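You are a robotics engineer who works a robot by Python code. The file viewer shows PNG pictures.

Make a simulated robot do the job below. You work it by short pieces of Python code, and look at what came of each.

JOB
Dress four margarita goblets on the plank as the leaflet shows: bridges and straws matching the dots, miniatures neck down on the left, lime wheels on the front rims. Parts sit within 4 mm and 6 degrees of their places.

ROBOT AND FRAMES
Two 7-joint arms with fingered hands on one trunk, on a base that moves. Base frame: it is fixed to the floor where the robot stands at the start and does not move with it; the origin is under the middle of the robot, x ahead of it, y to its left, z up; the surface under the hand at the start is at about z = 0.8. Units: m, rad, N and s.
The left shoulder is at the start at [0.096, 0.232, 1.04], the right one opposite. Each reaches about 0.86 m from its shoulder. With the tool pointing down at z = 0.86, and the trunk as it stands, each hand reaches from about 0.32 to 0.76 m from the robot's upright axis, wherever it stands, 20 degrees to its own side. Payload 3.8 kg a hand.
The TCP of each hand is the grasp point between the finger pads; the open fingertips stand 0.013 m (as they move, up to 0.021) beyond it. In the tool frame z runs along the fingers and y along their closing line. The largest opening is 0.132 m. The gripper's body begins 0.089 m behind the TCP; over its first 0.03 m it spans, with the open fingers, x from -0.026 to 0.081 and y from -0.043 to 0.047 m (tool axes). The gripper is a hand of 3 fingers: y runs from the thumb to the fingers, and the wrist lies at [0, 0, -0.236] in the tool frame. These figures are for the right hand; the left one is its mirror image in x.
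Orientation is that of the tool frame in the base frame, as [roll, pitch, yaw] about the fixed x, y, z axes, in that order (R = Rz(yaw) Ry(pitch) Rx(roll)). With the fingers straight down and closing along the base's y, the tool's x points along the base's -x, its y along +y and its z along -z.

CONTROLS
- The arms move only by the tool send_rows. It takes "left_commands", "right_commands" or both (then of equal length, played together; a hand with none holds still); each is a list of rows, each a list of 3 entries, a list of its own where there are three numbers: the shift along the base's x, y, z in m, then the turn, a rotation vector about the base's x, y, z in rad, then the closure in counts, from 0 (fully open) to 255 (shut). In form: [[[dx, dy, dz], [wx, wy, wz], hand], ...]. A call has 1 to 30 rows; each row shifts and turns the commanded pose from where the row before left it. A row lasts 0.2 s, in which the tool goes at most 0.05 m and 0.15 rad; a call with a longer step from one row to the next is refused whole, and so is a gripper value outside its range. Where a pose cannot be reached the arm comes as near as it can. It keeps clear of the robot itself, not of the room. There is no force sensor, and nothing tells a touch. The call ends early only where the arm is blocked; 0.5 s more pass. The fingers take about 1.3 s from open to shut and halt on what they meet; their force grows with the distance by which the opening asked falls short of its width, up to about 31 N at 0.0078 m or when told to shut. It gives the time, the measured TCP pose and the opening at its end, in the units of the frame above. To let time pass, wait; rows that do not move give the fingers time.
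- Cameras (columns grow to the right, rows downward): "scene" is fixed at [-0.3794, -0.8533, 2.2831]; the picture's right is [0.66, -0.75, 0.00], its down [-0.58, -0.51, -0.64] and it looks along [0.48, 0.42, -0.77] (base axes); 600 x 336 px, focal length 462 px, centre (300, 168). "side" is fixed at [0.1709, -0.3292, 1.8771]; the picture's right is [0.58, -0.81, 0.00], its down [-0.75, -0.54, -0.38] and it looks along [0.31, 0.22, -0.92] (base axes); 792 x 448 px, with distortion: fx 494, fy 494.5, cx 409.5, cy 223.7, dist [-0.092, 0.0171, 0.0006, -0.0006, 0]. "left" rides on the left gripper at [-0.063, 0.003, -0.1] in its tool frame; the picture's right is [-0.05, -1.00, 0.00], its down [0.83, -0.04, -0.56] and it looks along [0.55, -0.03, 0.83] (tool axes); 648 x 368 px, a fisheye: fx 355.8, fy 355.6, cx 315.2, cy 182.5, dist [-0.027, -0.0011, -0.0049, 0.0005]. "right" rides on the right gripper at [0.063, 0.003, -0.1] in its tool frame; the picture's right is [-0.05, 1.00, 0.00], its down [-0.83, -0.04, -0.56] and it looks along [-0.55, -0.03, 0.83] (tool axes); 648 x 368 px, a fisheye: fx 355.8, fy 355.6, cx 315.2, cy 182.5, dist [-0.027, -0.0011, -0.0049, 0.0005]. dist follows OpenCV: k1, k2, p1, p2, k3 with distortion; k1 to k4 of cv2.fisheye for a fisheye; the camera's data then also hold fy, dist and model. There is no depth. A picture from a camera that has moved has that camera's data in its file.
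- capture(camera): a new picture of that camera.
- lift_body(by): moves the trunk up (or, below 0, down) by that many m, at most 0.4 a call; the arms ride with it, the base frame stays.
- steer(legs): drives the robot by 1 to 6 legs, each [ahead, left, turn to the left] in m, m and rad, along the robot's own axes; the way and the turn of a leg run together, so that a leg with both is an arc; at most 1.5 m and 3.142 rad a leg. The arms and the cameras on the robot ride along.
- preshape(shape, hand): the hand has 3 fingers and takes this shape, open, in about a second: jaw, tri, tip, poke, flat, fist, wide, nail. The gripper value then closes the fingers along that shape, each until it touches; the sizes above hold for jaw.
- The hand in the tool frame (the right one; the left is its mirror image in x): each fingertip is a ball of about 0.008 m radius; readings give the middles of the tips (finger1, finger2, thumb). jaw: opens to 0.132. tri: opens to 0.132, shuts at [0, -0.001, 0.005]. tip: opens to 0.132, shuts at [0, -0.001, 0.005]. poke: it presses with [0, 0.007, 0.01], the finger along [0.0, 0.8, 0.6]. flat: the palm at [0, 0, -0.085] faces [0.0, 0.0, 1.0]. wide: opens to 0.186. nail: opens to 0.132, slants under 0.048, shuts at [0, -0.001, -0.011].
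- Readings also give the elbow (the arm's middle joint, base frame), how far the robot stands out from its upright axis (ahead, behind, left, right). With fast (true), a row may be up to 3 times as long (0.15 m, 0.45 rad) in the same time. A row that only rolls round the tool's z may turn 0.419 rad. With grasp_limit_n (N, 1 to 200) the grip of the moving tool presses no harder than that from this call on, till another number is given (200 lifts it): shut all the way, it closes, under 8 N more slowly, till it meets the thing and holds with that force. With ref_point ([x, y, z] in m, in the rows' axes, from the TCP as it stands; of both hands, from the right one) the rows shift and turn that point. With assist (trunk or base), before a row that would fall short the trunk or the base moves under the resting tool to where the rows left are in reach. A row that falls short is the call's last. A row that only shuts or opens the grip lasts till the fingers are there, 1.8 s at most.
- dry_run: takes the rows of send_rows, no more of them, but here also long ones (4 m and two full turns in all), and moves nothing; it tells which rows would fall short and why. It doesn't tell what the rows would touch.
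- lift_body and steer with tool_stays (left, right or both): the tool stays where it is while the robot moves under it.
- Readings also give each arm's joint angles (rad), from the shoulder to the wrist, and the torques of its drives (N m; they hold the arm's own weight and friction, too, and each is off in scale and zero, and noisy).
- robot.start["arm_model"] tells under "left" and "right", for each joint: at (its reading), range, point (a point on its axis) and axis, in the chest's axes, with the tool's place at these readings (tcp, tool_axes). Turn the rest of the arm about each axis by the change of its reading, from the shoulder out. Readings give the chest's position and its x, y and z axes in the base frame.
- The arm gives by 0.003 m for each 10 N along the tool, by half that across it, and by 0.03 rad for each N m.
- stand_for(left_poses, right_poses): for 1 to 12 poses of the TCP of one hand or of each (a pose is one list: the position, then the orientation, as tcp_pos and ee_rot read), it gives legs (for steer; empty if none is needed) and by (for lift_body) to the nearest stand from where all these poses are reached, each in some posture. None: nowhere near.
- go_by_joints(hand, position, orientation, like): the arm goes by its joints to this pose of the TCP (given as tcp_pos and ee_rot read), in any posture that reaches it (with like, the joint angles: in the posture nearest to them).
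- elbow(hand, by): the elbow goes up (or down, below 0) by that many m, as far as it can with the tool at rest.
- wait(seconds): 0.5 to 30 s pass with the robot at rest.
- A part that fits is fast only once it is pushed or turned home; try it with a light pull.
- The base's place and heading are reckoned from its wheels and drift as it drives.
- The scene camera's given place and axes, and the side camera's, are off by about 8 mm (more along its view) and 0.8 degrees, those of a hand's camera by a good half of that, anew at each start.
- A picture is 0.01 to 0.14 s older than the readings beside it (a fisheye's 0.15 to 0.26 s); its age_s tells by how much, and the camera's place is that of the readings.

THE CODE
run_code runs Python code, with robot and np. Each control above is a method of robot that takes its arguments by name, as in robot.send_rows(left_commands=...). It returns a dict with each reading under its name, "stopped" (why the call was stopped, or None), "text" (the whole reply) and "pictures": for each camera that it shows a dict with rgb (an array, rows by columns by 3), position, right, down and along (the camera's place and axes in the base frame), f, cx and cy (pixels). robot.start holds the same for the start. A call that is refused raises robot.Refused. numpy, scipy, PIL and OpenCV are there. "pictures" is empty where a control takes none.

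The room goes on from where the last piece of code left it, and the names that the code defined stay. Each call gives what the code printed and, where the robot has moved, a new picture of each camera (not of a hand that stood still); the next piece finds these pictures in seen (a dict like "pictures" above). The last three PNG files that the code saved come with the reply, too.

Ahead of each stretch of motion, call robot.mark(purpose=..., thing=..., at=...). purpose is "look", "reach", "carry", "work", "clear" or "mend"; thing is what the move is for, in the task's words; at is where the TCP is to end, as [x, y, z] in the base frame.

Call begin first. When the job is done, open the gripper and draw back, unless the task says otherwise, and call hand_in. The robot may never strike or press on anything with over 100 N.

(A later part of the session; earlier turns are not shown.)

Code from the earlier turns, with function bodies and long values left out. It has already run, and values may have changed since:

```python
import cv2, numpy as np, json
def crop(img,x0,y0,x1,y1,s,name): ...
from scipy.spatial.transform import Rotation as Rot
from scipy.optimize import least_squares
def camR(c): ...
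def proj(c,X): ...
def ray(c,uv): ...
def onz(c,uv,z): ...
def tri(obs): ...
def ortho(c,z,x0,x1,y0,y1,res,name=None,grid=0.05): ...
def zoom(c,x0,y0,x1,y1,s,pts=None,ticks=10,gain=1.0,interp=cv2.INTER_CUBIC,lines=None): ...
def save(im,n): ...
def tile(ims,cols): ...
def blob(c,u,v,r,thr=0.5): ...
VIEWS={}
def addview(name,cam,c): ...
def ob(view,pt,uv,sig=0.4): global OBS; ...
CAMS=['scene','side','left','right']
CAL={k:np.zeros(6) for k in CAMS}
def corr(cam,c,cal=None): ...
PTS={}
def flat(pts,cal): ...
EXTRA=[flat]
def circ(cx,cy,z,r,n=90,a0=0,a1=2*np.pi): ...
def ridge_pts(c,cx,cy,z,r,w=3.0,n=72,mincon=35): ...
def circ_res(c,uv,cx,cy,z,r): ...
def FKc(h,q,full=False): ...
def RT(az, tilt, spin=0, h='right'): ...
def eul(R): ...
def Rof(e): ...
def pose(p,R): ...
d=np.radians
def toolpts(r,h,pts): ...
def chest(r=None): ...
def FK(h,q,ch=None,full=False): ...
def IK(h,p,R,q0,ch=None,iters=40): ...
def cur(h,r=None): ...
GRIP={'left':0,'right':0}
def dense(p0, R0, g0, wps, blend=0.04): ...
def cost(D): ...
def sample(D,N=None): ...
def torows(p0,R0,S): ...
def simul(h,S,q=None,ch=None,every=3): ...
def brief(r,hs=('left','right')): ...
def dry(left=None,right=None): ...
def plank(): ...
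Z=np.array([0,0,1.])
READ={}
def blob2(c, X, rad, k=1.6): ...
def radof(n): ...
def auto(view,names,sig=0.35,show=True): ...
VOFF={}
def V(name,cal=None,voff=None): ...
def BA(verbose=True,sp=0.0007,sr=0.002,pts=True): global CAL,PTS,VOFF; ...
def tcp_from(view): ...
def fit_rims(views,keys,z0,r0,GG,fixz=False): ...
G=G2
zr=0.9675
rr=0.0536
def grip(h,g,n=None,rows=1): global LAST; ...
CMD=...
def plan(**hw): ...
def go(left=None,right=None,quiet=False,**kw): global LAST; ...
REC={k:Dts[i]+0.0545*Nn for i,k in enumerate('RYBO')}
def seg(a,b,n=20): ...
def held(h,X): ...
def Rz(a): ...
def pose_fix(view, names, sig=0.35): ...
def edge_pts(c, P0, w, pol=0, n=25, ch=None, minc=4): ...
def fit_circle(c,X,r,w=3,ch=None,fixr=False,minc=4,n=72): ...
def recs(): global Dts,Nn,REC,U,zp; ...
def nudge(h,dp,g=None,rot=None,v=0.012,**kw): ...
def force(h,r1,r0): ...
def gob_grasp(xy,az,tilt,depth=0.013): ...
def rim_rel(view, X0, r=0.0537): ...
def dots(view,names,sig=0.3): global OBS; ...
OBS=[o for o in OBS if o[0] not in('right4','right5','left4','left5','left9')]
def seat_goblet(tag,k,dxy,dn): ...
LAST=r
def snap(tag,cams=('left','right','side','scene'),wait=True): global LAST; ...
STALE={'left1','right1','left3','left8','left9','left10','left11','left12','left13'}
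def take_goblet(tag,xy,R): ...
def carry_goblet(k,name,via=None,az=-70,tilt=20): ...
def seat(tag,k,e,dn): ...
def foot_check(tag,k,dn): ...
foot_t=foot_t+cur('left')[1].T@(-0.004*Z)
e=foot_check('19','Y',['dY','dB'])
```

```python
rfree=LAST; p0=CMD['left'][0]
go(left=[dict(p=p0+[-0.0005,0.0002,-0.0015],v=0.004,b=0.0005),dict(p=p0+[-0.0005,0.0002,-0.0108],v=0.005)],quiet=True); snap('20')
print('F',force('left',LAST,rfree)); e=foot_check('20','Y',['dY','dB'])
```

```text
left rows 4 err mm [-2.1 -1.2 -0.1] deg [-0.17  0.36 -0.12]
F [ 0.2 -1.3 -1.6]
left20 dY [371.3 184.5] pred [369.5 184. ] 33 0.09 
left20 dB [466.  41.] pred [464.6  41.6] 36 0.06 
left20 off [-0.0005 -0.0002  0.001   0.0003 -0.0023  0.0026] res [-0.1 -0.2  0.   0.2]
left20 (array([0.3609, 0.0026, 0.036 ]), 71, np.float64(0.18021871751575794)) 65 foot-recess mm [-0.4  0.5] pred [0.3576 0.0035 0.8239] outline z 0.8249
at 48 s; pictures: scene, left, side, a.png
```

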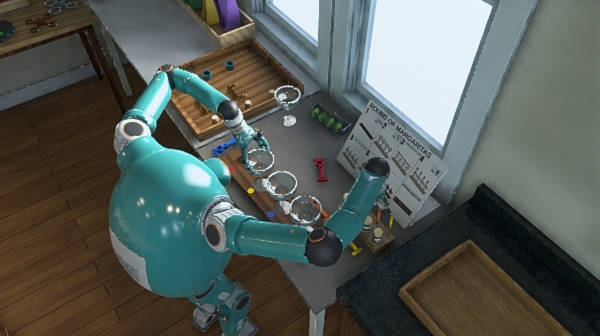

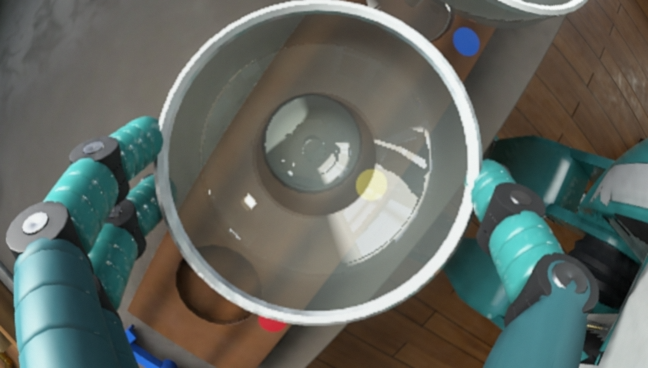

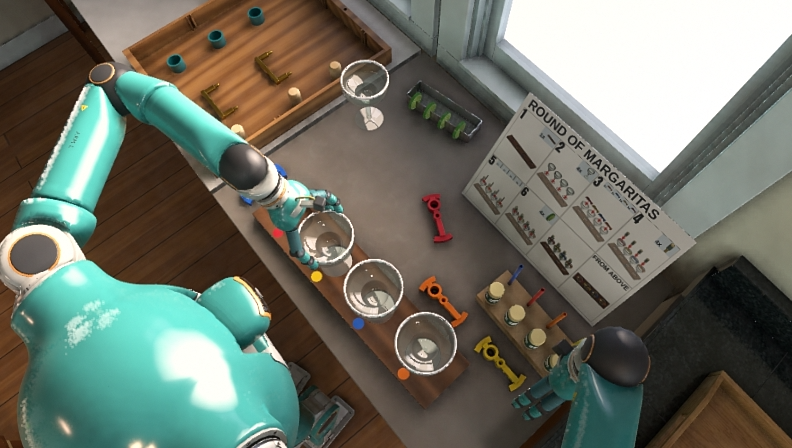

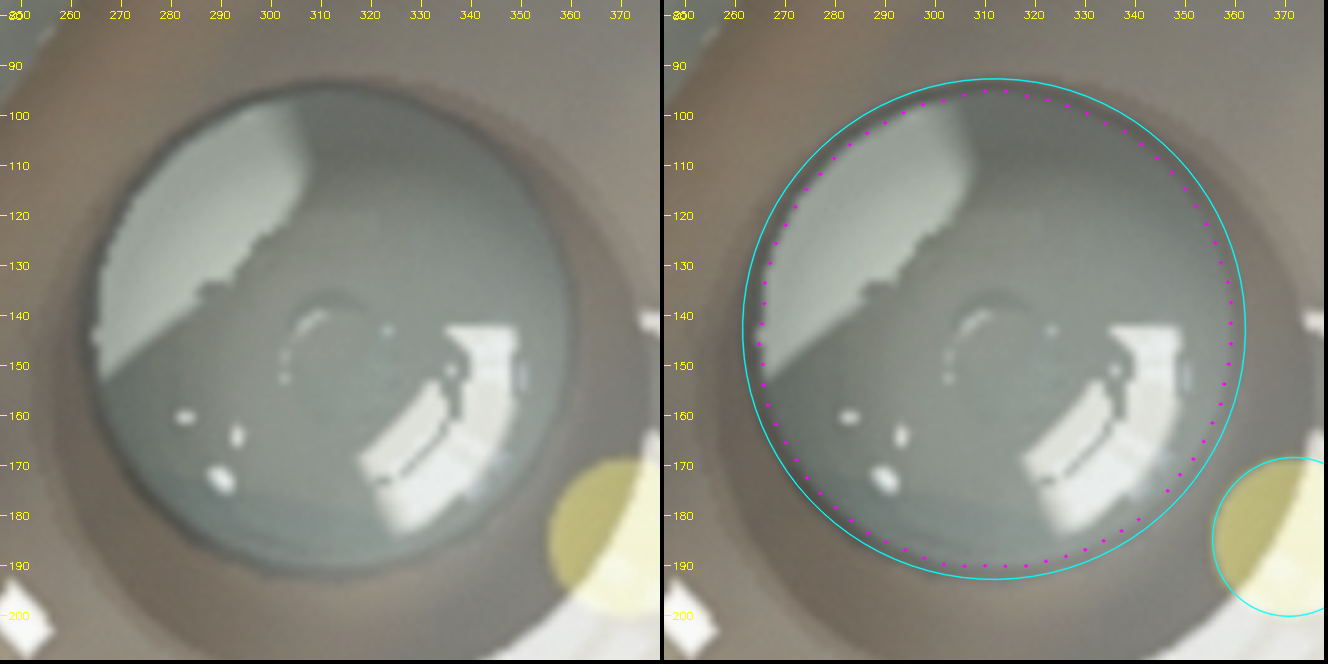

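```python
robot.mark(purpose='clear',thing='third goblet',at=[float(x) for x in CMD['left'][0]+0.06*Z])
LAST=robot.send_rows(left_commands=[[[0,0,-0.001],[0,0,0],255],[[0,0,0],[0,0,0],0]]); CMD['left']=(CMD['left'][0]-0.001*Z,CMD['left'][1]); GRIP['left']=0
print(LAST['left_opening'])
pC,RC=gob_grasp(G['C'],-25,25)
p0=CMD['left'][0]
wl=[dict(p=p0+0.07*Z,v=0.03,b=0.025),dict(p=pC+0.075*Z,R=RC,b=0.02),dict(p=pC+0.045*Z,v=0.03)]
dry(left=wl+[dict(p=pC)])
robot.mark(purpose='reach',thing='fourth goblet',at=[float(x) for x in pC])
go(left=wl); snap('21')
off=rim_rel('left21',[*G['C'],zr])
fit_rims([(v,k) for v in('side21','scene21') for k in 'OBY'],list('OBY'),0.982,rr,{k:REC[k] for k in 'OBY'}); print(REC)
```

```text
0.1319
14 rows; every row is in reach
left fingertips at the last pose, as now bent (base frame): [[0.755, 0.242, 0.959], [0.735, 0.251, 0.949], [0.682, 0.112, 0.956]]
left rows 13 err mm [-0.7  1.2  0.5] deg [-0.33  0.11 -0.29]
t 52.2 stopped None chest [-0.0121, 0.0001, 1.178] base [-0.0019, 0.0017, -0.0]
left [0.7133, 0.1818, 1.0045] [-3.135, 0.437, 2.703] open 0.131 tips [[-0.0119, 0.0742, 0.0062], [0.012, 0.074, 0.0047], [-0.0001, -0.0746, 0.004]] 
   q [1.613, 0.71, -1.155, 0.829, -1.628, 1.211, -1.56] tq [18.03, 5.16, 4.11, 2.11, 0.05, -0.38, -0.04] elb [0.3406, 0.3298, 1.1988]
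left21 rim [0.7102 0.1777 0.966 ] n 72 med 0.24 in tool [ 0.0179 -0.0047  0.0345]
{'O': array([ 0.3065, -0.2731]), 'B': array([ 0.3341, -0.1358]), 'Y': array([0.3624, 0.0018])} z 0.9815 r 0.0536 [72, 67, 66, 58, 68, 63] med 0.12
{'R': array([0.3897, 0.1398, 0.8312]), 'Y': array([0.3614, 0.0021, 0.8311]), 'B': array([ 0.333 , -0.1356,  0.8311]), 'O': array([ 0.3044, -0.2732,  0.8309])}
at 53 s; pictures: scene, left, side
```

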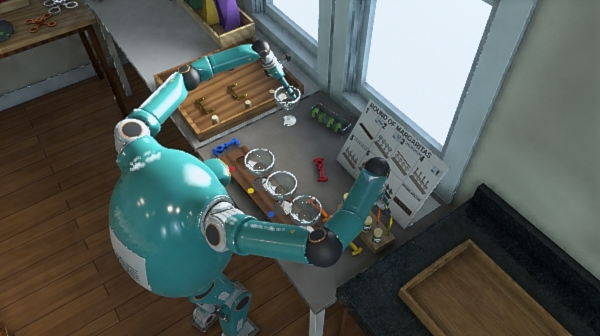

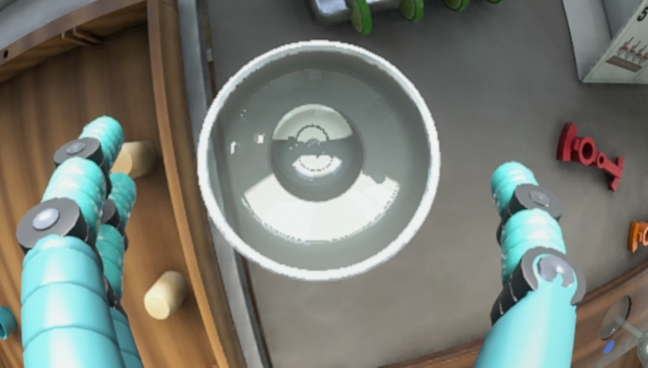

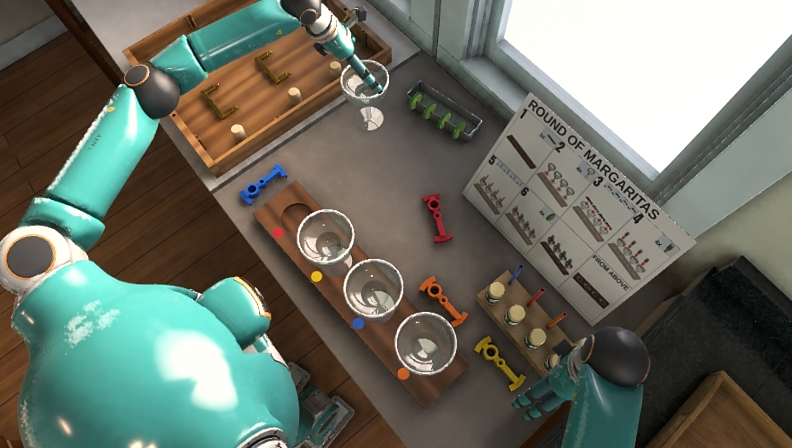

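```python
foot_t=take_goblet('21',G['C'],RC); print(foot_t)
assert 0.095<LAST['left_opening']<0.11
foot_t=foot_t+cur('left')[1].T@(-0.002*Z)
RP=RT(d(-70),d(25),0,'left'); pP=REC['R']+0.006*Z-RP@foot_t+np.array([0.0,0.0015,0]); p0=CMD['left'][0]; zc=p0[2]+0.055
wl=[dict(p=[p0[0],p0[1],zc],v=0.03,b=0.025),dict(p=[pP[0],pP[1],zc],R=RP,v=0.04,b=0.02),dict(p=pP,v=0.015)]
robot.mark(purpose='carry',thing='fourth goblet',at=[float(x) for x in pP-0.013*Z])
go(left=wl); snap('22'); e=foot_check('22','R',['dR','dY'])
```

```text
left21 rim [0.7102 0.1777 0.966 ] n 72 med 0.24 in tool [ 0.0179 -0.0047  0.0345]
dp [-0.0044 -0.0011 -0.0463]
left rows 4 err mm [-3.9 -0.9  0.5] deg [-0.33  0.11 -0.29]
t 56.0 stopped None chest [-0.0113, 0.0008, 1.1778] base [-0.0019, 0.0017, -0.0]
left [0.7059, 0.1789, 0.9578] [-3.135, 0.437, 2.703] open 0.1039 tips [[-0.0117, 0.0591, 0.006], [0.0122, 0.0592, 0.0053], [0.0005, -0.0609, 0.0039]] 
   q [1.538, 0.712, -1.175, 0.892, -1.66, 1.134, -1.518] tq [18.81, 4.37, 4.51, 1.42, 0.12, -0.3, -0.13] elb [0.3367, 0.3345, 1.1742]
left21g rim [0.7112 0.1767 0.9652] n 62 med 0.30 in tool [-0.0059 -0.0005 -0.0061]
[0.0596 0.0001 0.1335]
left rows 12 err mm [-4.3 -1.1  0.9] deg [-0.05  0.35 -0.09]
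t 58.8 stopped None chest [-0.0122, 0.0002, 1.179] base [-0.0019, 0.0017, -0.0]
left [0.3845, 0.1424, 0.9862] [-3.135, 0.435, 1.921] open 0.1036 tips [[-0.0123, 0.0605, 0.0046], [0.0122, 0.0592, 0.0053], [0.0005, -0.0609, 0.0039]] 
   q [1.33, 1.351, -1.073, 2.241, -1.494, 1.1, -1.606] tq [11.33, 4.89, 5.92, 0.11, 0.17, -0.54, -0.15] elb [0.2154, 0.5002, 1.2116]
left22 dR [365.3 181.9] pred [363.7 180.8] 16 0.06 REJ
left22 dY [458.   42.4] pred [457.2  42.3] 36 0.05 
left22 off [-0.0003 -0.      0.0001 -0.0001 -0.0009 -0.0004] res [-0.  0.]
left22 (array([0.3894, 0.1392, 0.0359]), 69, np.float64(0.1559854585193186)) 65 foot-recess mm [-0.3 -0.6] pred [0.3845 0.1402 0.8379] outline z 0.8379
at 59 s; pictures: scene, left, side, a.png
```

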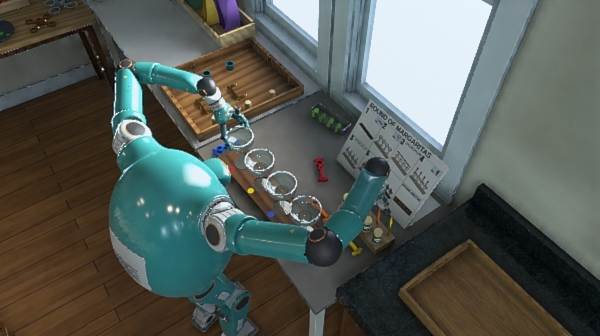

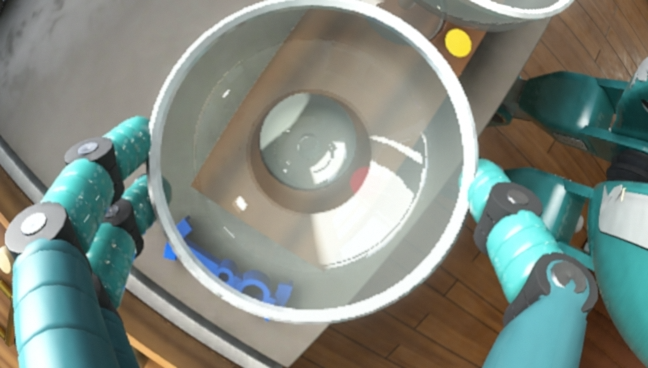

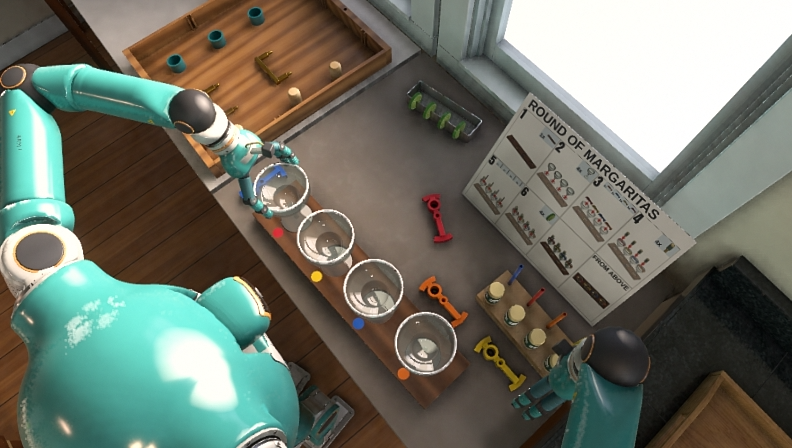

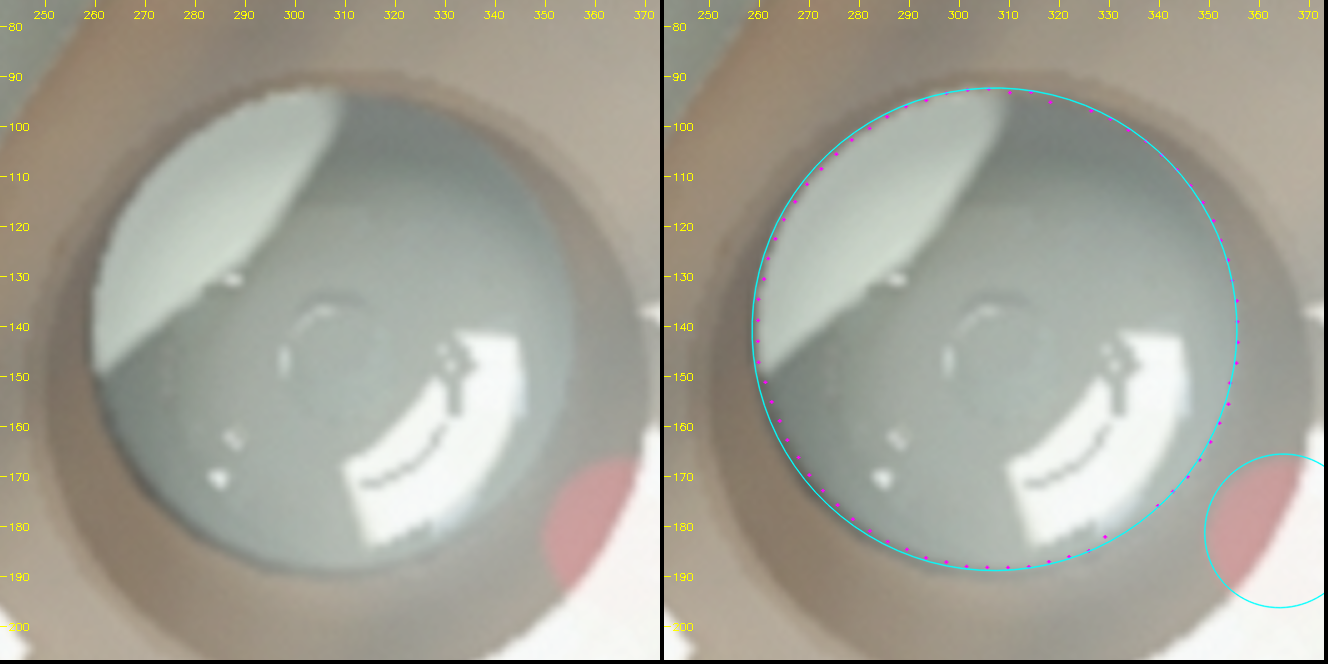

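```python
rfree=LAST; p0=CMD['left'][0]
go(left=[dict(p=p0+[-0.0001,0.001,-0.002],v=0.004,b=0.0005),dict(p=p0+[-0.0001,0.001,-0.0055],v=0.004)],quiet=True); snap('23',('left',))
F=force('left',LAST,rfree); print('F',F); e=foot_check('23','R',['dR','dY'])
```

```text
left rows 2 err mm [-0.6  0.1 -0.9] deg [-0.08  0.45 -0.03]
F [ 0.5 -0.1 -0.5]
left23 dR [368.9 181.3] pred [367.1 180.9] 13 0.05 REJ
left23 dY [462.7  39.5] pred [461.5  40.1] 36 0.07 
left23 off [-0.0005  0.0002  0.0003 -0.0007 -0.0014 -0.0003] res [-0.  0.]
left23 (array([0.3906, 0.1413, 0.0359]), 69, np.float64(0.17572539741777377)) 60 foot-recess mm [0.9 1.5] pred [0.3879 0.142  0.831 ] outline z 0.8316
at 61 s; pictures: scene, left, side, a.png
```

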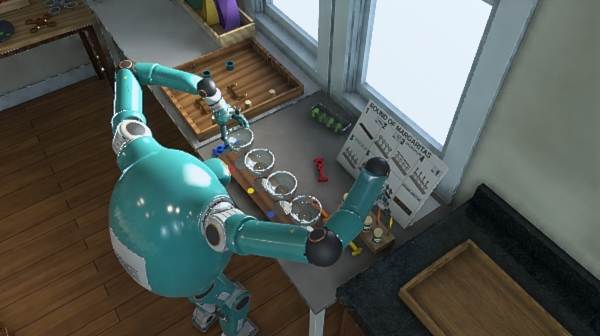

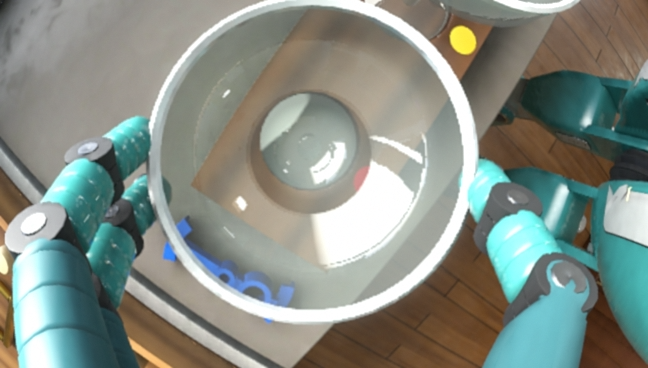

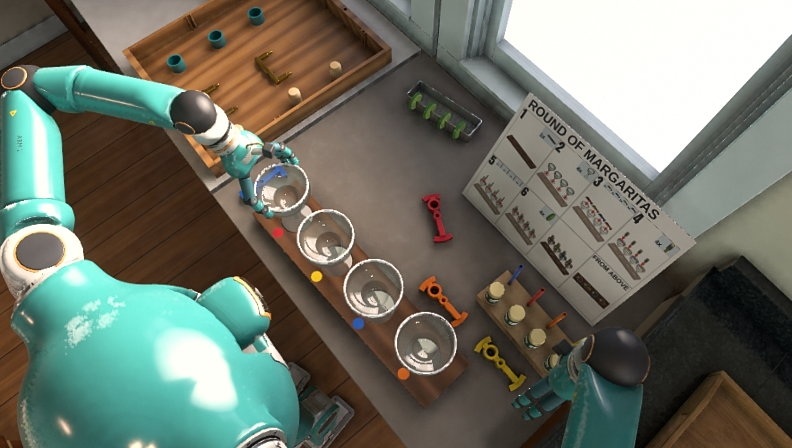

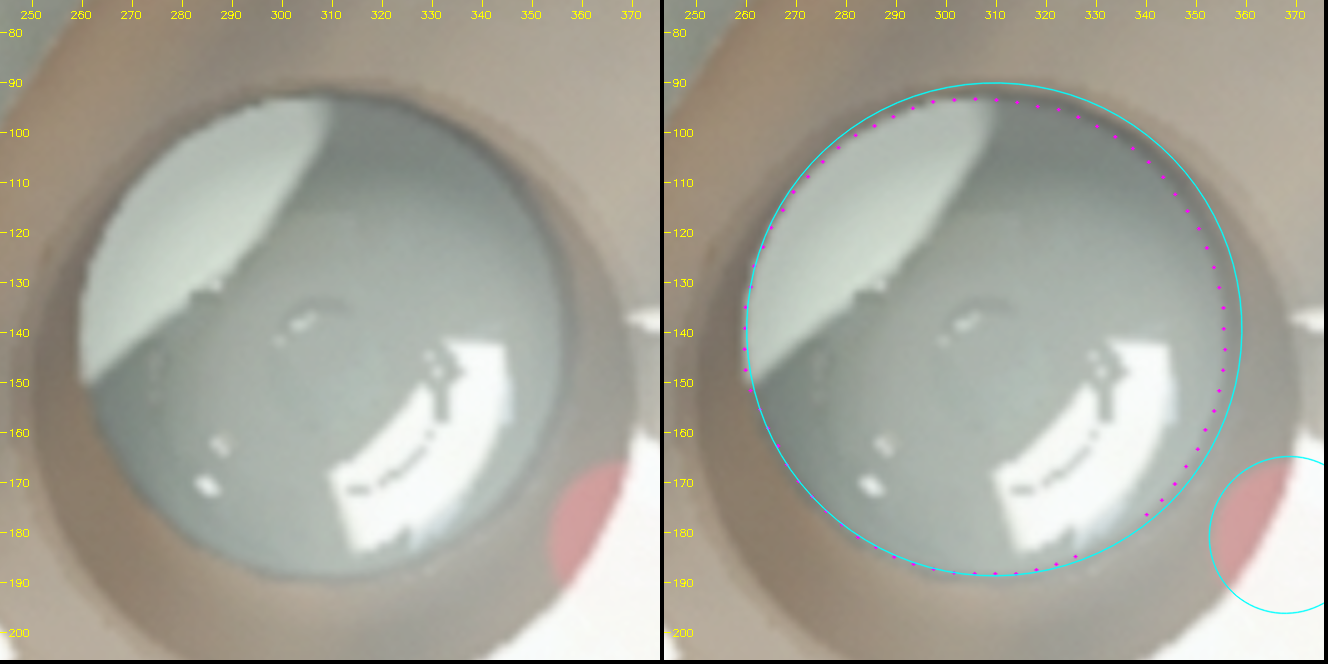

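```python
rfree=LAST
nudge('left',[-0.0008,-0.001,-0.008],v=0.004,quiet=True); snap('24')
F=force('left',LAST,rfree); print('F',F); e=foot_check('24','R',['dR','dY'])
```

```text
left rows 3 err mm [-0.   0.2  1.6] deg [-0.15  0.31 -0.09]
F [0.8 0.2 5.3]
left24 dR [369.9 184.6] pred [368.3 184.3] 12 0.06 REJ
left24 dY [465.3  40.1] pred [464.5  40.8] 36 0.09 
left24 off [-0.0003  0.0003  0.0003 -0.0009 -0.001  -0.    ] res [-0.  0.]
left24 (array([0.3901, 0.141 , 0.036 ]), 64, np.float64(0.18517566434923854)) 48 foot-recess mm [0.3 1.2] pred [0.3879 0.1412 0.8251] outline z 0.8259
at 62 s; pictures: scene, left, side, a.png
```

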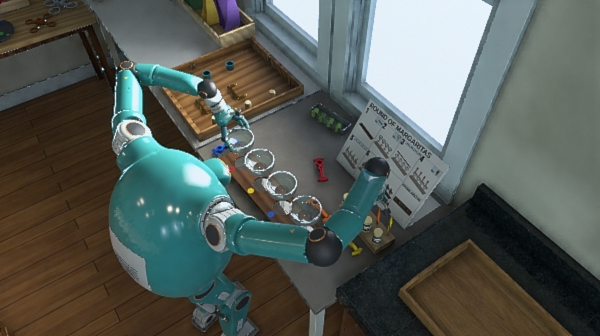

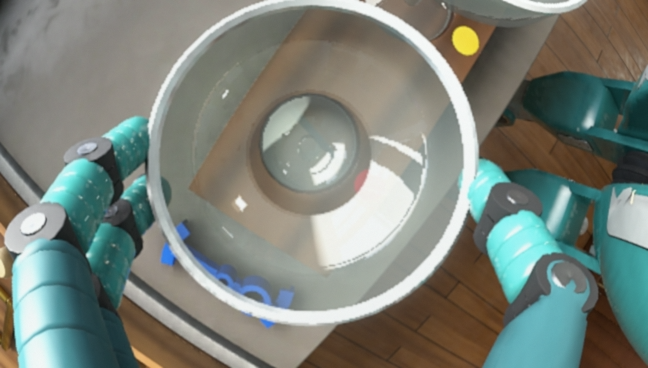

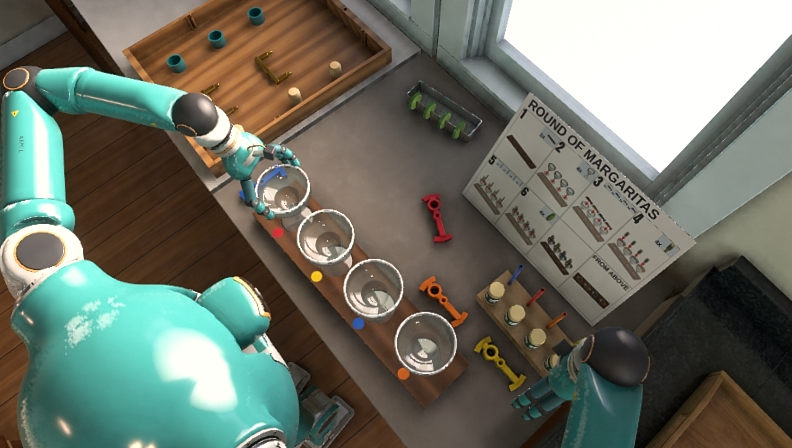

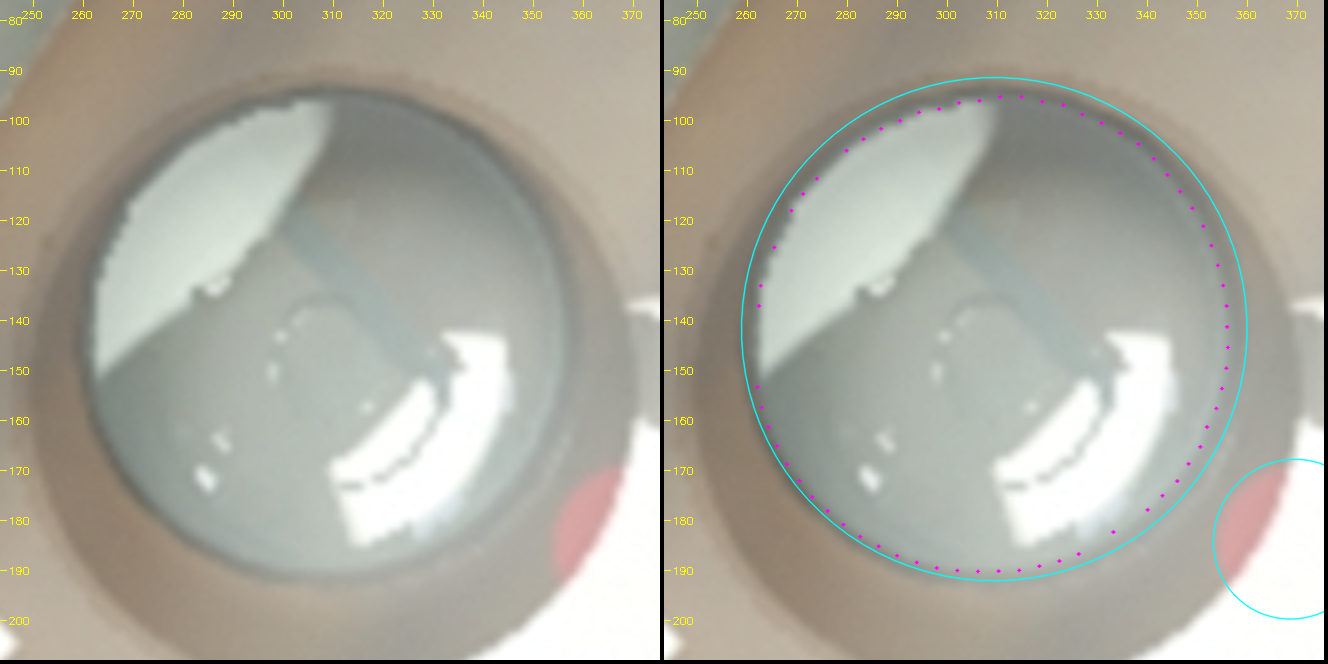

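```python
def track(v0,v1,names,sig=0.4,hw=7):
    A=VIEWS[v0][1]['rgb'].astype(np.float32); B=VIEWS[v1][1]['rgb'].astype(np.float32)
    for o in [o for o in OBS if o[0]==v0 and o[1] in names]:
        u,v=o[2]; s=5
        def patch(I,u,v,h): return cv2.warpAffine(I,np.array([[s,0,-(u-h)*s],[0,s,-(v-h)*s]]),(2*h*s+1,2*h*s+1),flags=cv2.INTER_CUBIC)
        m=cv2.matchTemplate(patch(B,u,v,hw+5),patch(A,u,v,hw),cv2.TM_CCOEFF_NORMED); _,mx,_,l=cv2.minMaxLoc(m)
        uv=o[2]+(np.array(l)/s-5)
        if mx>0.85: ob(v1,o[1],uv,sig)
        else: print('lost',o[1],mx)
track('right1','right24',['Ys','Yb','Os','Ob','Rb','sY','sO','sR','sB','dO']); track('right1','right24',['m1','m2','m3','m4'],hw=18)
dots('left2',['dB','dR']); dots('left16',['dY','dB']); dots('left21',['dB']); dots('left8',['dY']); dots('left1',['dR','dY','dB','dO'])
addview('left8g','left',VIEWS['left8g'][1]); dots('left8g',['dY'])
auto('left16',['Rb','Rs','Ob']); auto('left21',['Rb']); auto('left16g',['Rb','Rs']); auto('left8g',['Bb']); auto('left15',['Rb']); auto('left14',['Rb'])
OBS=[o for o in OBS if o[0] not in ('left10','left11','left12','left13','left17a','left18','left19','left22','left23','left24','left3','left8','left9','right3')]
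src=open('/dev/null').read()
def BA(verbose=True,sp=0.0005,sr=0.0015,pts=True):
    global CAL,PTS,VOFF
    names=sorted({o[1] for o in OBS})
    names=[n for n in names if sum(o[1]==n for o in OBS)>=2 or n in PTS]
    for n in names:
        if n not in PTS: PTS[n]=tri([(V(o[0]),o[2]) for o in OBS if o[1]==n])[0]
    obs=[o for o in OBS if o[1] in names]; byv={}
    for o in obs: byv.setdefault(o[0],[]).append(o)
    hv=[v for v in byv if VIEWS[v][0] in('left','right')]; nv=6*len(hv)
    idx={n:i for i,n in enumerate(names)}
    pri={'scene':[.006,.006,.012,.01,.01,.01],'side':[.006,.006,.012,.01,.01,.01],'left':[.003,.003,.005,.006,.006,.006],'right':[.003,.003,.005,.006,.006,.006]}
    pre={v:([idx[o[1]] for o in l],np.array([o[2] for o in l]),np.array([o[3] for o in l])[:,None]) for v,l in byv.items()}
    def unpack(x): return {k:x[6*i:6*i+6] for i,k in enumerate(CAMS)},{v:x[24+6*i:30+6*i] for i,v in enumerate(hv)},x[24+nv:].reshape(-1,3)
    def res(x):
        cal,vo,X=unpack(x); r=[]
        for v,(ii,uv,sg) in pre.items():
            e=((proj(V(v,cal,vo),X[ii])-uv)/sg).ravel(); r.append(e/(1+(e/2.5)**2)**0.25)
        for k in CAMS: r.append(cal[k]/np.array(pri[k]))
        for v in hv: r.append(vo[v]/np.array([sp]*3+[sr]*3)/(6 if v in STALE else 1))
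        P_={n:X[idx[n]] for n in names}
        for f in EXTRA: r.append(np.ravel(f(P_,cal)))
        return np.concatenate(r)
    x0=np.concatenate([CAL[k] for k in CAMS]+[VOFF.get(v,np.zeros(6)) for v in hv]+[PTS[n] for n in names])
    s=least_squares(res,x0,x_scale=0.001,max_nfev=10,ftol=1e-4)
    CAL,vo,X=unpack(s.x); VOFF.update(vo)
    for n in names: PTS[n]=X[idx[n]]
    sd=np.sqrt(np.diag(np.linalg.pinv(s.jac.T@s.jac)))
    for i,k in enumerate(CAMS): print(k,CAL[k],'sd',sd[6*i:6*i+6])
    if verbose:
        for v in hv: print('  ',v,VOFF[v])
    if pts:
        for n in names: print(n,PTS[n],'sd',sd[24+nv+3*idx[n]:27+nv+3*idx[n]])
    e=[(o[0],o[1],np.round(proj(V(o[0]),PTS[o[1]])-o[2],1)) for o in obs]
    print('cost',s.cost,'n',len(obs),'rms',np.sqrt(np.mean([x[2]**2 for x in e])),'worst',sorted(e,key=lambda t:-np.abs(t[2]).max())[:5])
BA(); recs()
```

```text
left2 dB [611.7 225.9] pred [611.4 226.1] 36 0.15 
left2 dR [377.3 360.2] pred [375.8 358.6] 25 0.09 
left16 dY [589.  276.7] pred [586.8 276.7] 22 0.21 
left16 dB [643.  190.7] pred [641.8 191.2] 24 0.18 
left21 dB [608.6 346.5] pred [607.3 346.3] 35 0.11 
left8 dY [593.9 211. ] pred [594.5 211. ] 36 0.16 
left1 dR [359.8 319.9] pred [359.9 320.2] 36 0.13 
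left1 dY [477.3 265.1] pred [477.4 265.2] 36 0.13 
left1 dB [571.8 208.4] pred [572.  208.5] 36 0.10 
left1 dO [635.6 161.9] pred [635.7 161.7] 36 0.10 
left8g dY [623.3 223.4] pred [620.7 223.6] 36 0.22 
left16 Rb [464.2  39. ] pred [462.   36.7] r 0.0094 
left16 Rs [489.4  33.6] pred [487.6  31.9] r 0.0040 
left16 Ob [607.7  58. ] pred [606.9  57.9] r 0.0091 
left21 Rb [587.  150.3] pred [585.4 147.3] r 0.0091 
left16g Rb none
left16g Rs [514.8  20.6] pred [513.3  17.1] r 0.0041 
left8g Bb [392.4 340.9] pred [387.5 339.5] r 0.0097 
left15 Rb [26.3 68.7] pred [26.5 67.7] r 0.0093 
left14 Rb [32.8 68.6] pred [32.6 67.4] r 0.0092 
scene [ 0.0009 -0.0026 -0.0088 -0.0033 -0.0022  0.0024] sd [0.005  0.0049 0.0037 0.0028 0.0028 0.0021]
side [0.0001 0.0042 0.0121 0.0012 0.0053 0.0011] sd [0.0035 0.0032 0.0021 0.0031 0.0031 0.0017]
left [ 0.0026 -0.0029  0.0028 -0.0078 -0.0029  0.0002] sd [0.0007 0.0009 0.0018 0.0018 0.0011 0.0012]
right [-0.0057 -0.0008  0.0054  0.0066  0.0024 -0.0033] sd [0.0008 0.0014 0.0015 0.0019 0.0018 0.0017]
   right0 [-0.     -0.0003  0.      0.0006 -0.0004  0.0004]
   left0 [ 0.0002  0.0002  0.0002 -0.0014  0.0005 -0.0004]
   left1 [ 0.0013  0.0021  0.0008 -0.0087  0.0065 -0.0109]
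   right1 [ 0.0018  0.0034 -0.0001  0.0045 -0.0078  0.0069]
   left2 [ 0.0001 -0.0005  0.      0.0018  0.0009  0.0001]
   left14 [ 0.0003  0.0001 -0.0002 -0.0003  0.     -0.0008]
   left15 [-0.0007  0.0002  0.0001 -0.0007 -0.0017  0.0006]
   left17 [ 0.0004  0.0001 -0.0001 -0.0001  0.0011  0.    ]
   left20 [-0.      0.0001  0.0003 -0.0004 -0.0004 -0.0001]
   right24 [-0.0002  0.0002  0.     -0.0003  0.0007 -0.0008]
   left16 [-0.      0.0001  0.      0.0003 -0.0002  0.001 ]
   left21 [-0.0002 -0.0001  0.     -0.0002 -0.0005  0.    ]
   left8g [-0.0002  0.0002  0.0001 -0.0006 -0.0011  0.0005]
   left16g [ 0.0002 -0.0005 -0.0004  0.0014  0.0009 -0.0005]
Bb [0.3831 0.2755 0.826 ] sd [0.0008 0.0007 0.0019]
Bs [0.4115 0.2704 0.8259] sd [0.0008 0.001  0.0019]
Ob [ 0.4329 -0.2143  0.8259] sd [0.0006 0.0006 0.0019]
Os [ 0.4256 -0.2424  0.8259] sd [0.0006 0.0007 0.0019]
Rb [ 0.6007 -0.0978  0.826 ] sd [0.0006 0.0007 0.0019]
Rs [ 0.5817 -0.1194  0.8259] sd [0.0007 0.0007 0.0019]
Yb [ 0.392  -0.3847  0.826 ] sd [0.0007 0.0007 0.0019]
Ys [ 0.3847 -0.4126  0.8259] sd [0.0007 0.0008 0.0019]
dB [ 0.279  -0.1247  0.8294] sd [0.0006 0.0006 0.0019]
dO [ 0.2508 -0.2617  0.8295] sd [0.0006 0.0006 0.0019]
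dR [0.3346 0.1495 0.8296] sd [0.0006 0.0006 0.0019]
dY [0.3069 0.0124 0.8295] sd [0.0006 0.0006 0.0019]
m1 [ 0.4856 -0.3237  0.9094] sd [0.0007 0.0008 0.0019]
m2 [ 0.4687 -0.3811  0.909 ] sd [0.0007 0.0008 0.0019]
m3 [ 0.4515 -0.4387  0.9092] sd [0.0007 0.0008 0.002 ]
m4 [ 0.4346 -0.4965  0.9092] sd [0.0008 0.0008 0.002 ]
sB [ 0.5357 -0.3387  0.9583] sd [0.0007 0.0008 0.0019]
sO [ 0.5021 -0.4538  0.9583] sd [0.0008 0.0008 0.0019]
sR [ 0.5189 -0.3961  0.9583] sd [0.0007 0.0008 0.0019]
sY [ 0.4857 -0.5114  0.9583] sd [0.0008 0.0009 0.0019]
cost 45.2738143649296 n 130 rms 0.18070375246199555 worst [('side0', 'm3', array([-0.8,  0.3])), ('scene0', 'Bs', array([ 0.3, -0.8])), ('right0', 'm2', array([-0.6,  0.2])), ('side0', 'Yb', array([ 0.6, -0.2])), ('side0', 'm2', array([-0.6,  0.3]))]
at 62 s; pictures: none, as the robot has not moved
```

```python
def bframe(k):
    s,b=PTS[k+'s'],PTS[k+'b']; a=b-s; a[2]=0; a/=np.linalg.norm(a); return s,a,np.array([a[1],-a[0],0])
def rect(c,O,a,n,ha,hn,res,z=None,grid=0.01,gain=1.3):
    # picture: left = +a, up = +n
    ia=np.arange(ha,-ha,-res); jn=np.arange(hn,-hn,-res); O=np.array(O,float)
    if z is not None: O[2]=z
    X=O+ia[None,:,None]*a+jn[:,None,None]*n; uv=proj(c,X).astype(np.float32)
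    im=cv2.remap(c['rgb'],uv[...,0],uv[...,1],cv2.INTER_CUBIC); im=np.ascontiguousarray(np.clip(255*(im/255.)**(1/gain),0,255).astype(np.uint8))
    if grid:
        for ga in np.arange(-np.floor(ha/grid),np.floor(ha/grid)+1)*grid:
            cv2.putText(im,'%d'%round(ga*1000),(int((ha-ga)/res)-8,10),0,0.35,(255,255,255),1)
            for gn in np.arange(-np.floor(hn/grid),np.floor(hn/grid)+1)*grid:
                cv2.drawMarker(im,(int(round((ha-ga)/res)),int(round((hn-gn)/res))),(0,255,255),cv2.MARKER_CROSS,9 if abs(ga)<1e-6 or abs(gn)<1e-6 else 3,1)
    return im
ims=[rect(V(v),*bframe(k),0.075,0.035,0.00016) for v,k in [('right24','Y'),('right0','O'),('left16','R'),('left2','O'),('left1','B'),('right0','B'),('right0','R'),('left15','R')]]
save(tile(ims,2),'a.png')
```

```text
at 62 s; pictures: a.png
```

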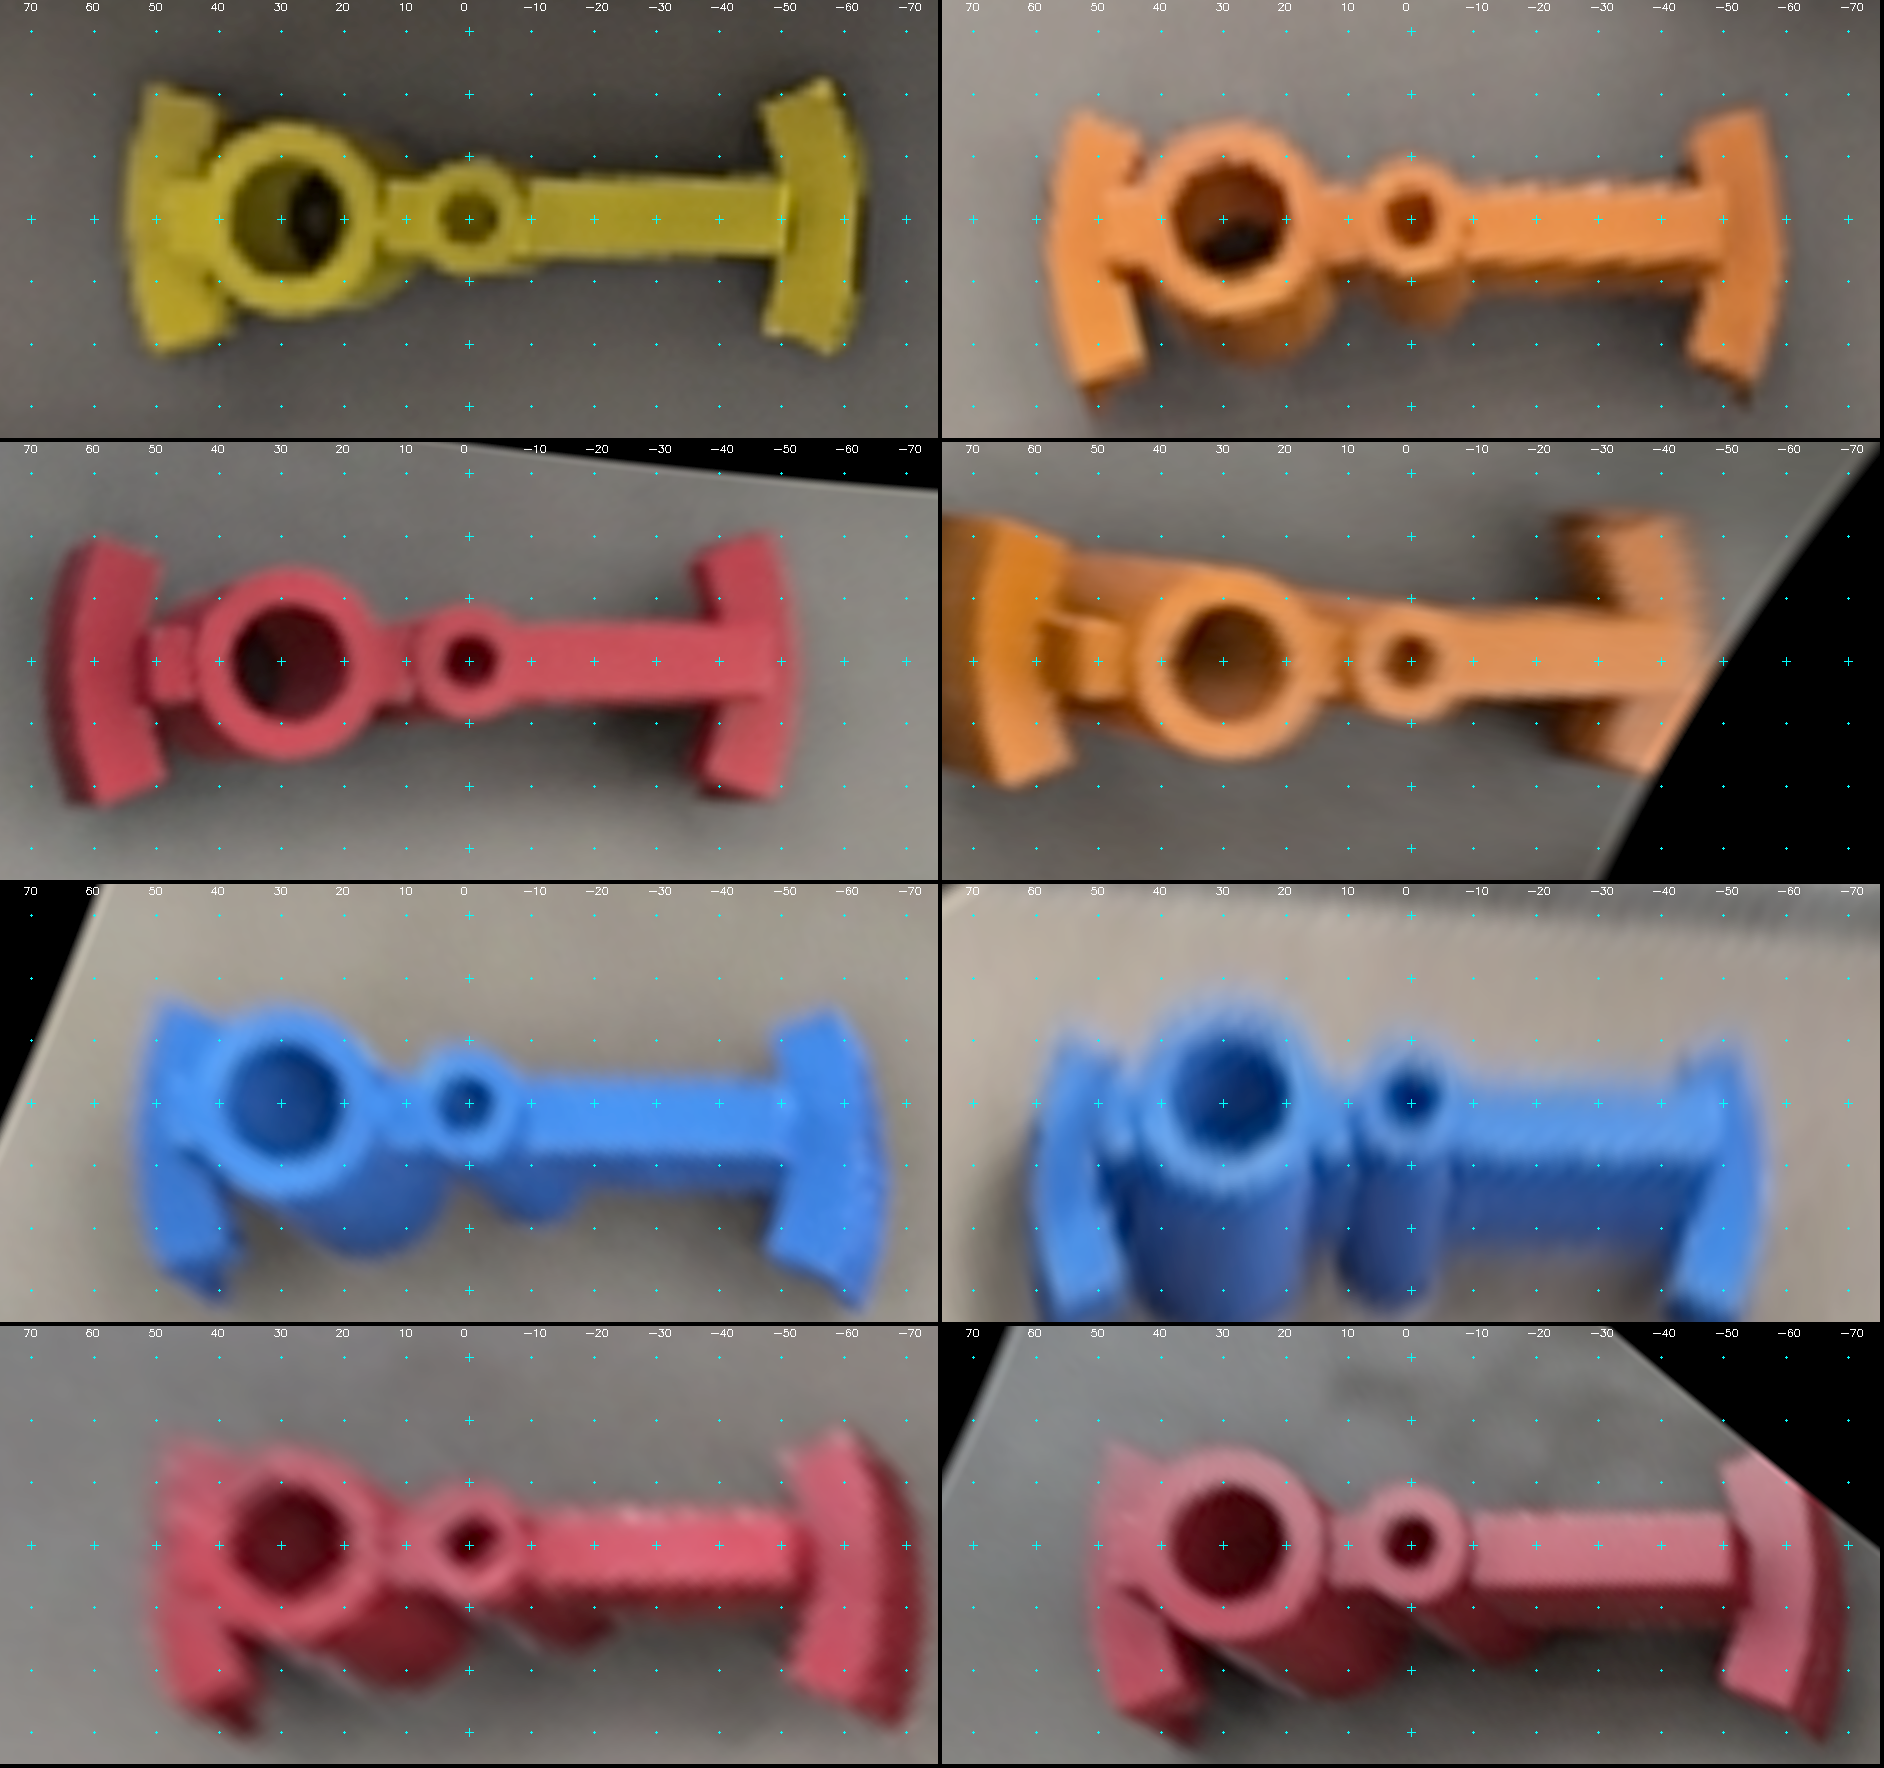

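```python
def cnt(w): return int(round(255*(1-w/0.132)))
def br_grasp(k,h,lean=0):
    s,a,n=bframe(k); R=RT(np.arctan2(-a[1],-a[0]),0,0,h); R=Rot.from_rotvec(a*d(lean)).as_matrix()@R
    return s-0.0235*a-0.005*Z-R@np.array([0,-0.0005,0.005]),R
robot.mark(purpose='clear',thing='fourth goblet',at=[float(x) for x in CMD['left'][0]+0.06*Z])
grip('left',0)
pG,RG=br_grasp('B','left'); p0=CMD['left'][0]; print(pG,RG[:,2])
wl=[dict(p=p0+0.065*Z,v=0.03,b=0.02),dict(p=[pG[0],pG[1],p0[2]+0.06],R=RG,g=cnt(0.032),b=0.03),dict(p=pG+0.05*Z,v=0.04)]
SS=dry(left=wl); simul('left',SS['left'])
robot.mark(purpose='reach',thing='blue bridge',at=[float(x) for x in pG])
go(left=wl); snap('25')
```

```text
t 63.2 stopped None chest [-0.0122, 0.0002, 1.179] base [-0.0019, 0.0017, -0.0]
left [0.3862, 0.1422, 0.9718] [-3.135, 0.434, 1.92] open 0.1316 tips [[-0.0118, 0.0741, 0.0045], [0.0113, 0.0735, 0.0047], [0.0, -0.0753, 0.0045]] 
   q [1.302, 1.339, -1.087, 2.238, -1.529, 1.08, -1.606] tq [10.99, 5.61, 5.26, 0.37, 0.1, -0.3, -0.14] elb [0.2142, 0.501, 1.2025]
[0.4347 0.2668 0.8259] [ 0.  0. -1.]
15 rows; every row is in reach
left fingertips at the last pose, as now bent (base frame): [[0.458, 0.338, 0.871], [0.434, 0.342, 0.871], [0.42, 0.193, 0.872]]
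left 0 err 0.000 [0.388 0.143 0.988] q [ 1.33  1.35 -1.07  2.24 -1.49  1.1  -1.61] elb [0.22 0.5  1.21] wr [0.35 0.24 1.2 ]
left 3 err 0.000 [0.397 0.168 1.036] q [ 1.46  1.39 -1.04  2.19 -1.38  1.26 -1.43] elb [0.21 0.5  1.24] wr [0.36 0.24 1.26]
left 6 err 0.000 [0.413 0.21  1.034] q [ 1.51  1.38 -1.1   2.09 -1.39  1.41 -1.15] elb [0.22 0.5  1.25] wr [0.38 0.25 1.27]
left 9 err 0.000 [0.429 0.253 1.03 ] q [ 1.56  1.35 -1.16  1.95 -1.38  1.55 -0.9 ] elb [0.23 0.49 1.25] wr [0.42 0.26 1.27]
left 12 err 0.000 [0.435 0.267 0.935] q [ 1.42  1.29 -1.27  1.91 -1.53  1.43 -0.81] elb [0.24 0.49 1.21] wr [0.43 0.27 1.17]
left 14 err 0.000 [0.435 0.267 0.876] q [ 1.33  1.24 -1.32  1.88 -1.64  1.33 -0.8 ] elb [0.24 0.48 1.18] wr [0.43 0.27 1.11]
left rows 15 err mm [-4.1 -1.6 -2.9] deg [-0.08  0.07 -0.24]
t 66.6 stopped None chest [-0.0113, -0.0, 1.1786] base [-0.0019, 0.0017, -0.0]
left [0.4306, 0.2652, 0.873] [-3.14, -0.001, 2.961] open 0.0332 tips [[-0.0122, 0.0236, 0.0051], [0.0124, 0.0245, 0.0052], [0.0008, -0.0242, 0.0043]] 
   q [1.321, 1.244, -1.316, 1.904, -1.642, 1.332, -0.794] tq [12.58, 6.09, 5.38, 1.45, -0.04, -0.06, -0.08] elb [0.2417, 0.4836, 1.1838]
at 67 s; pictures: scene, left, side
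```

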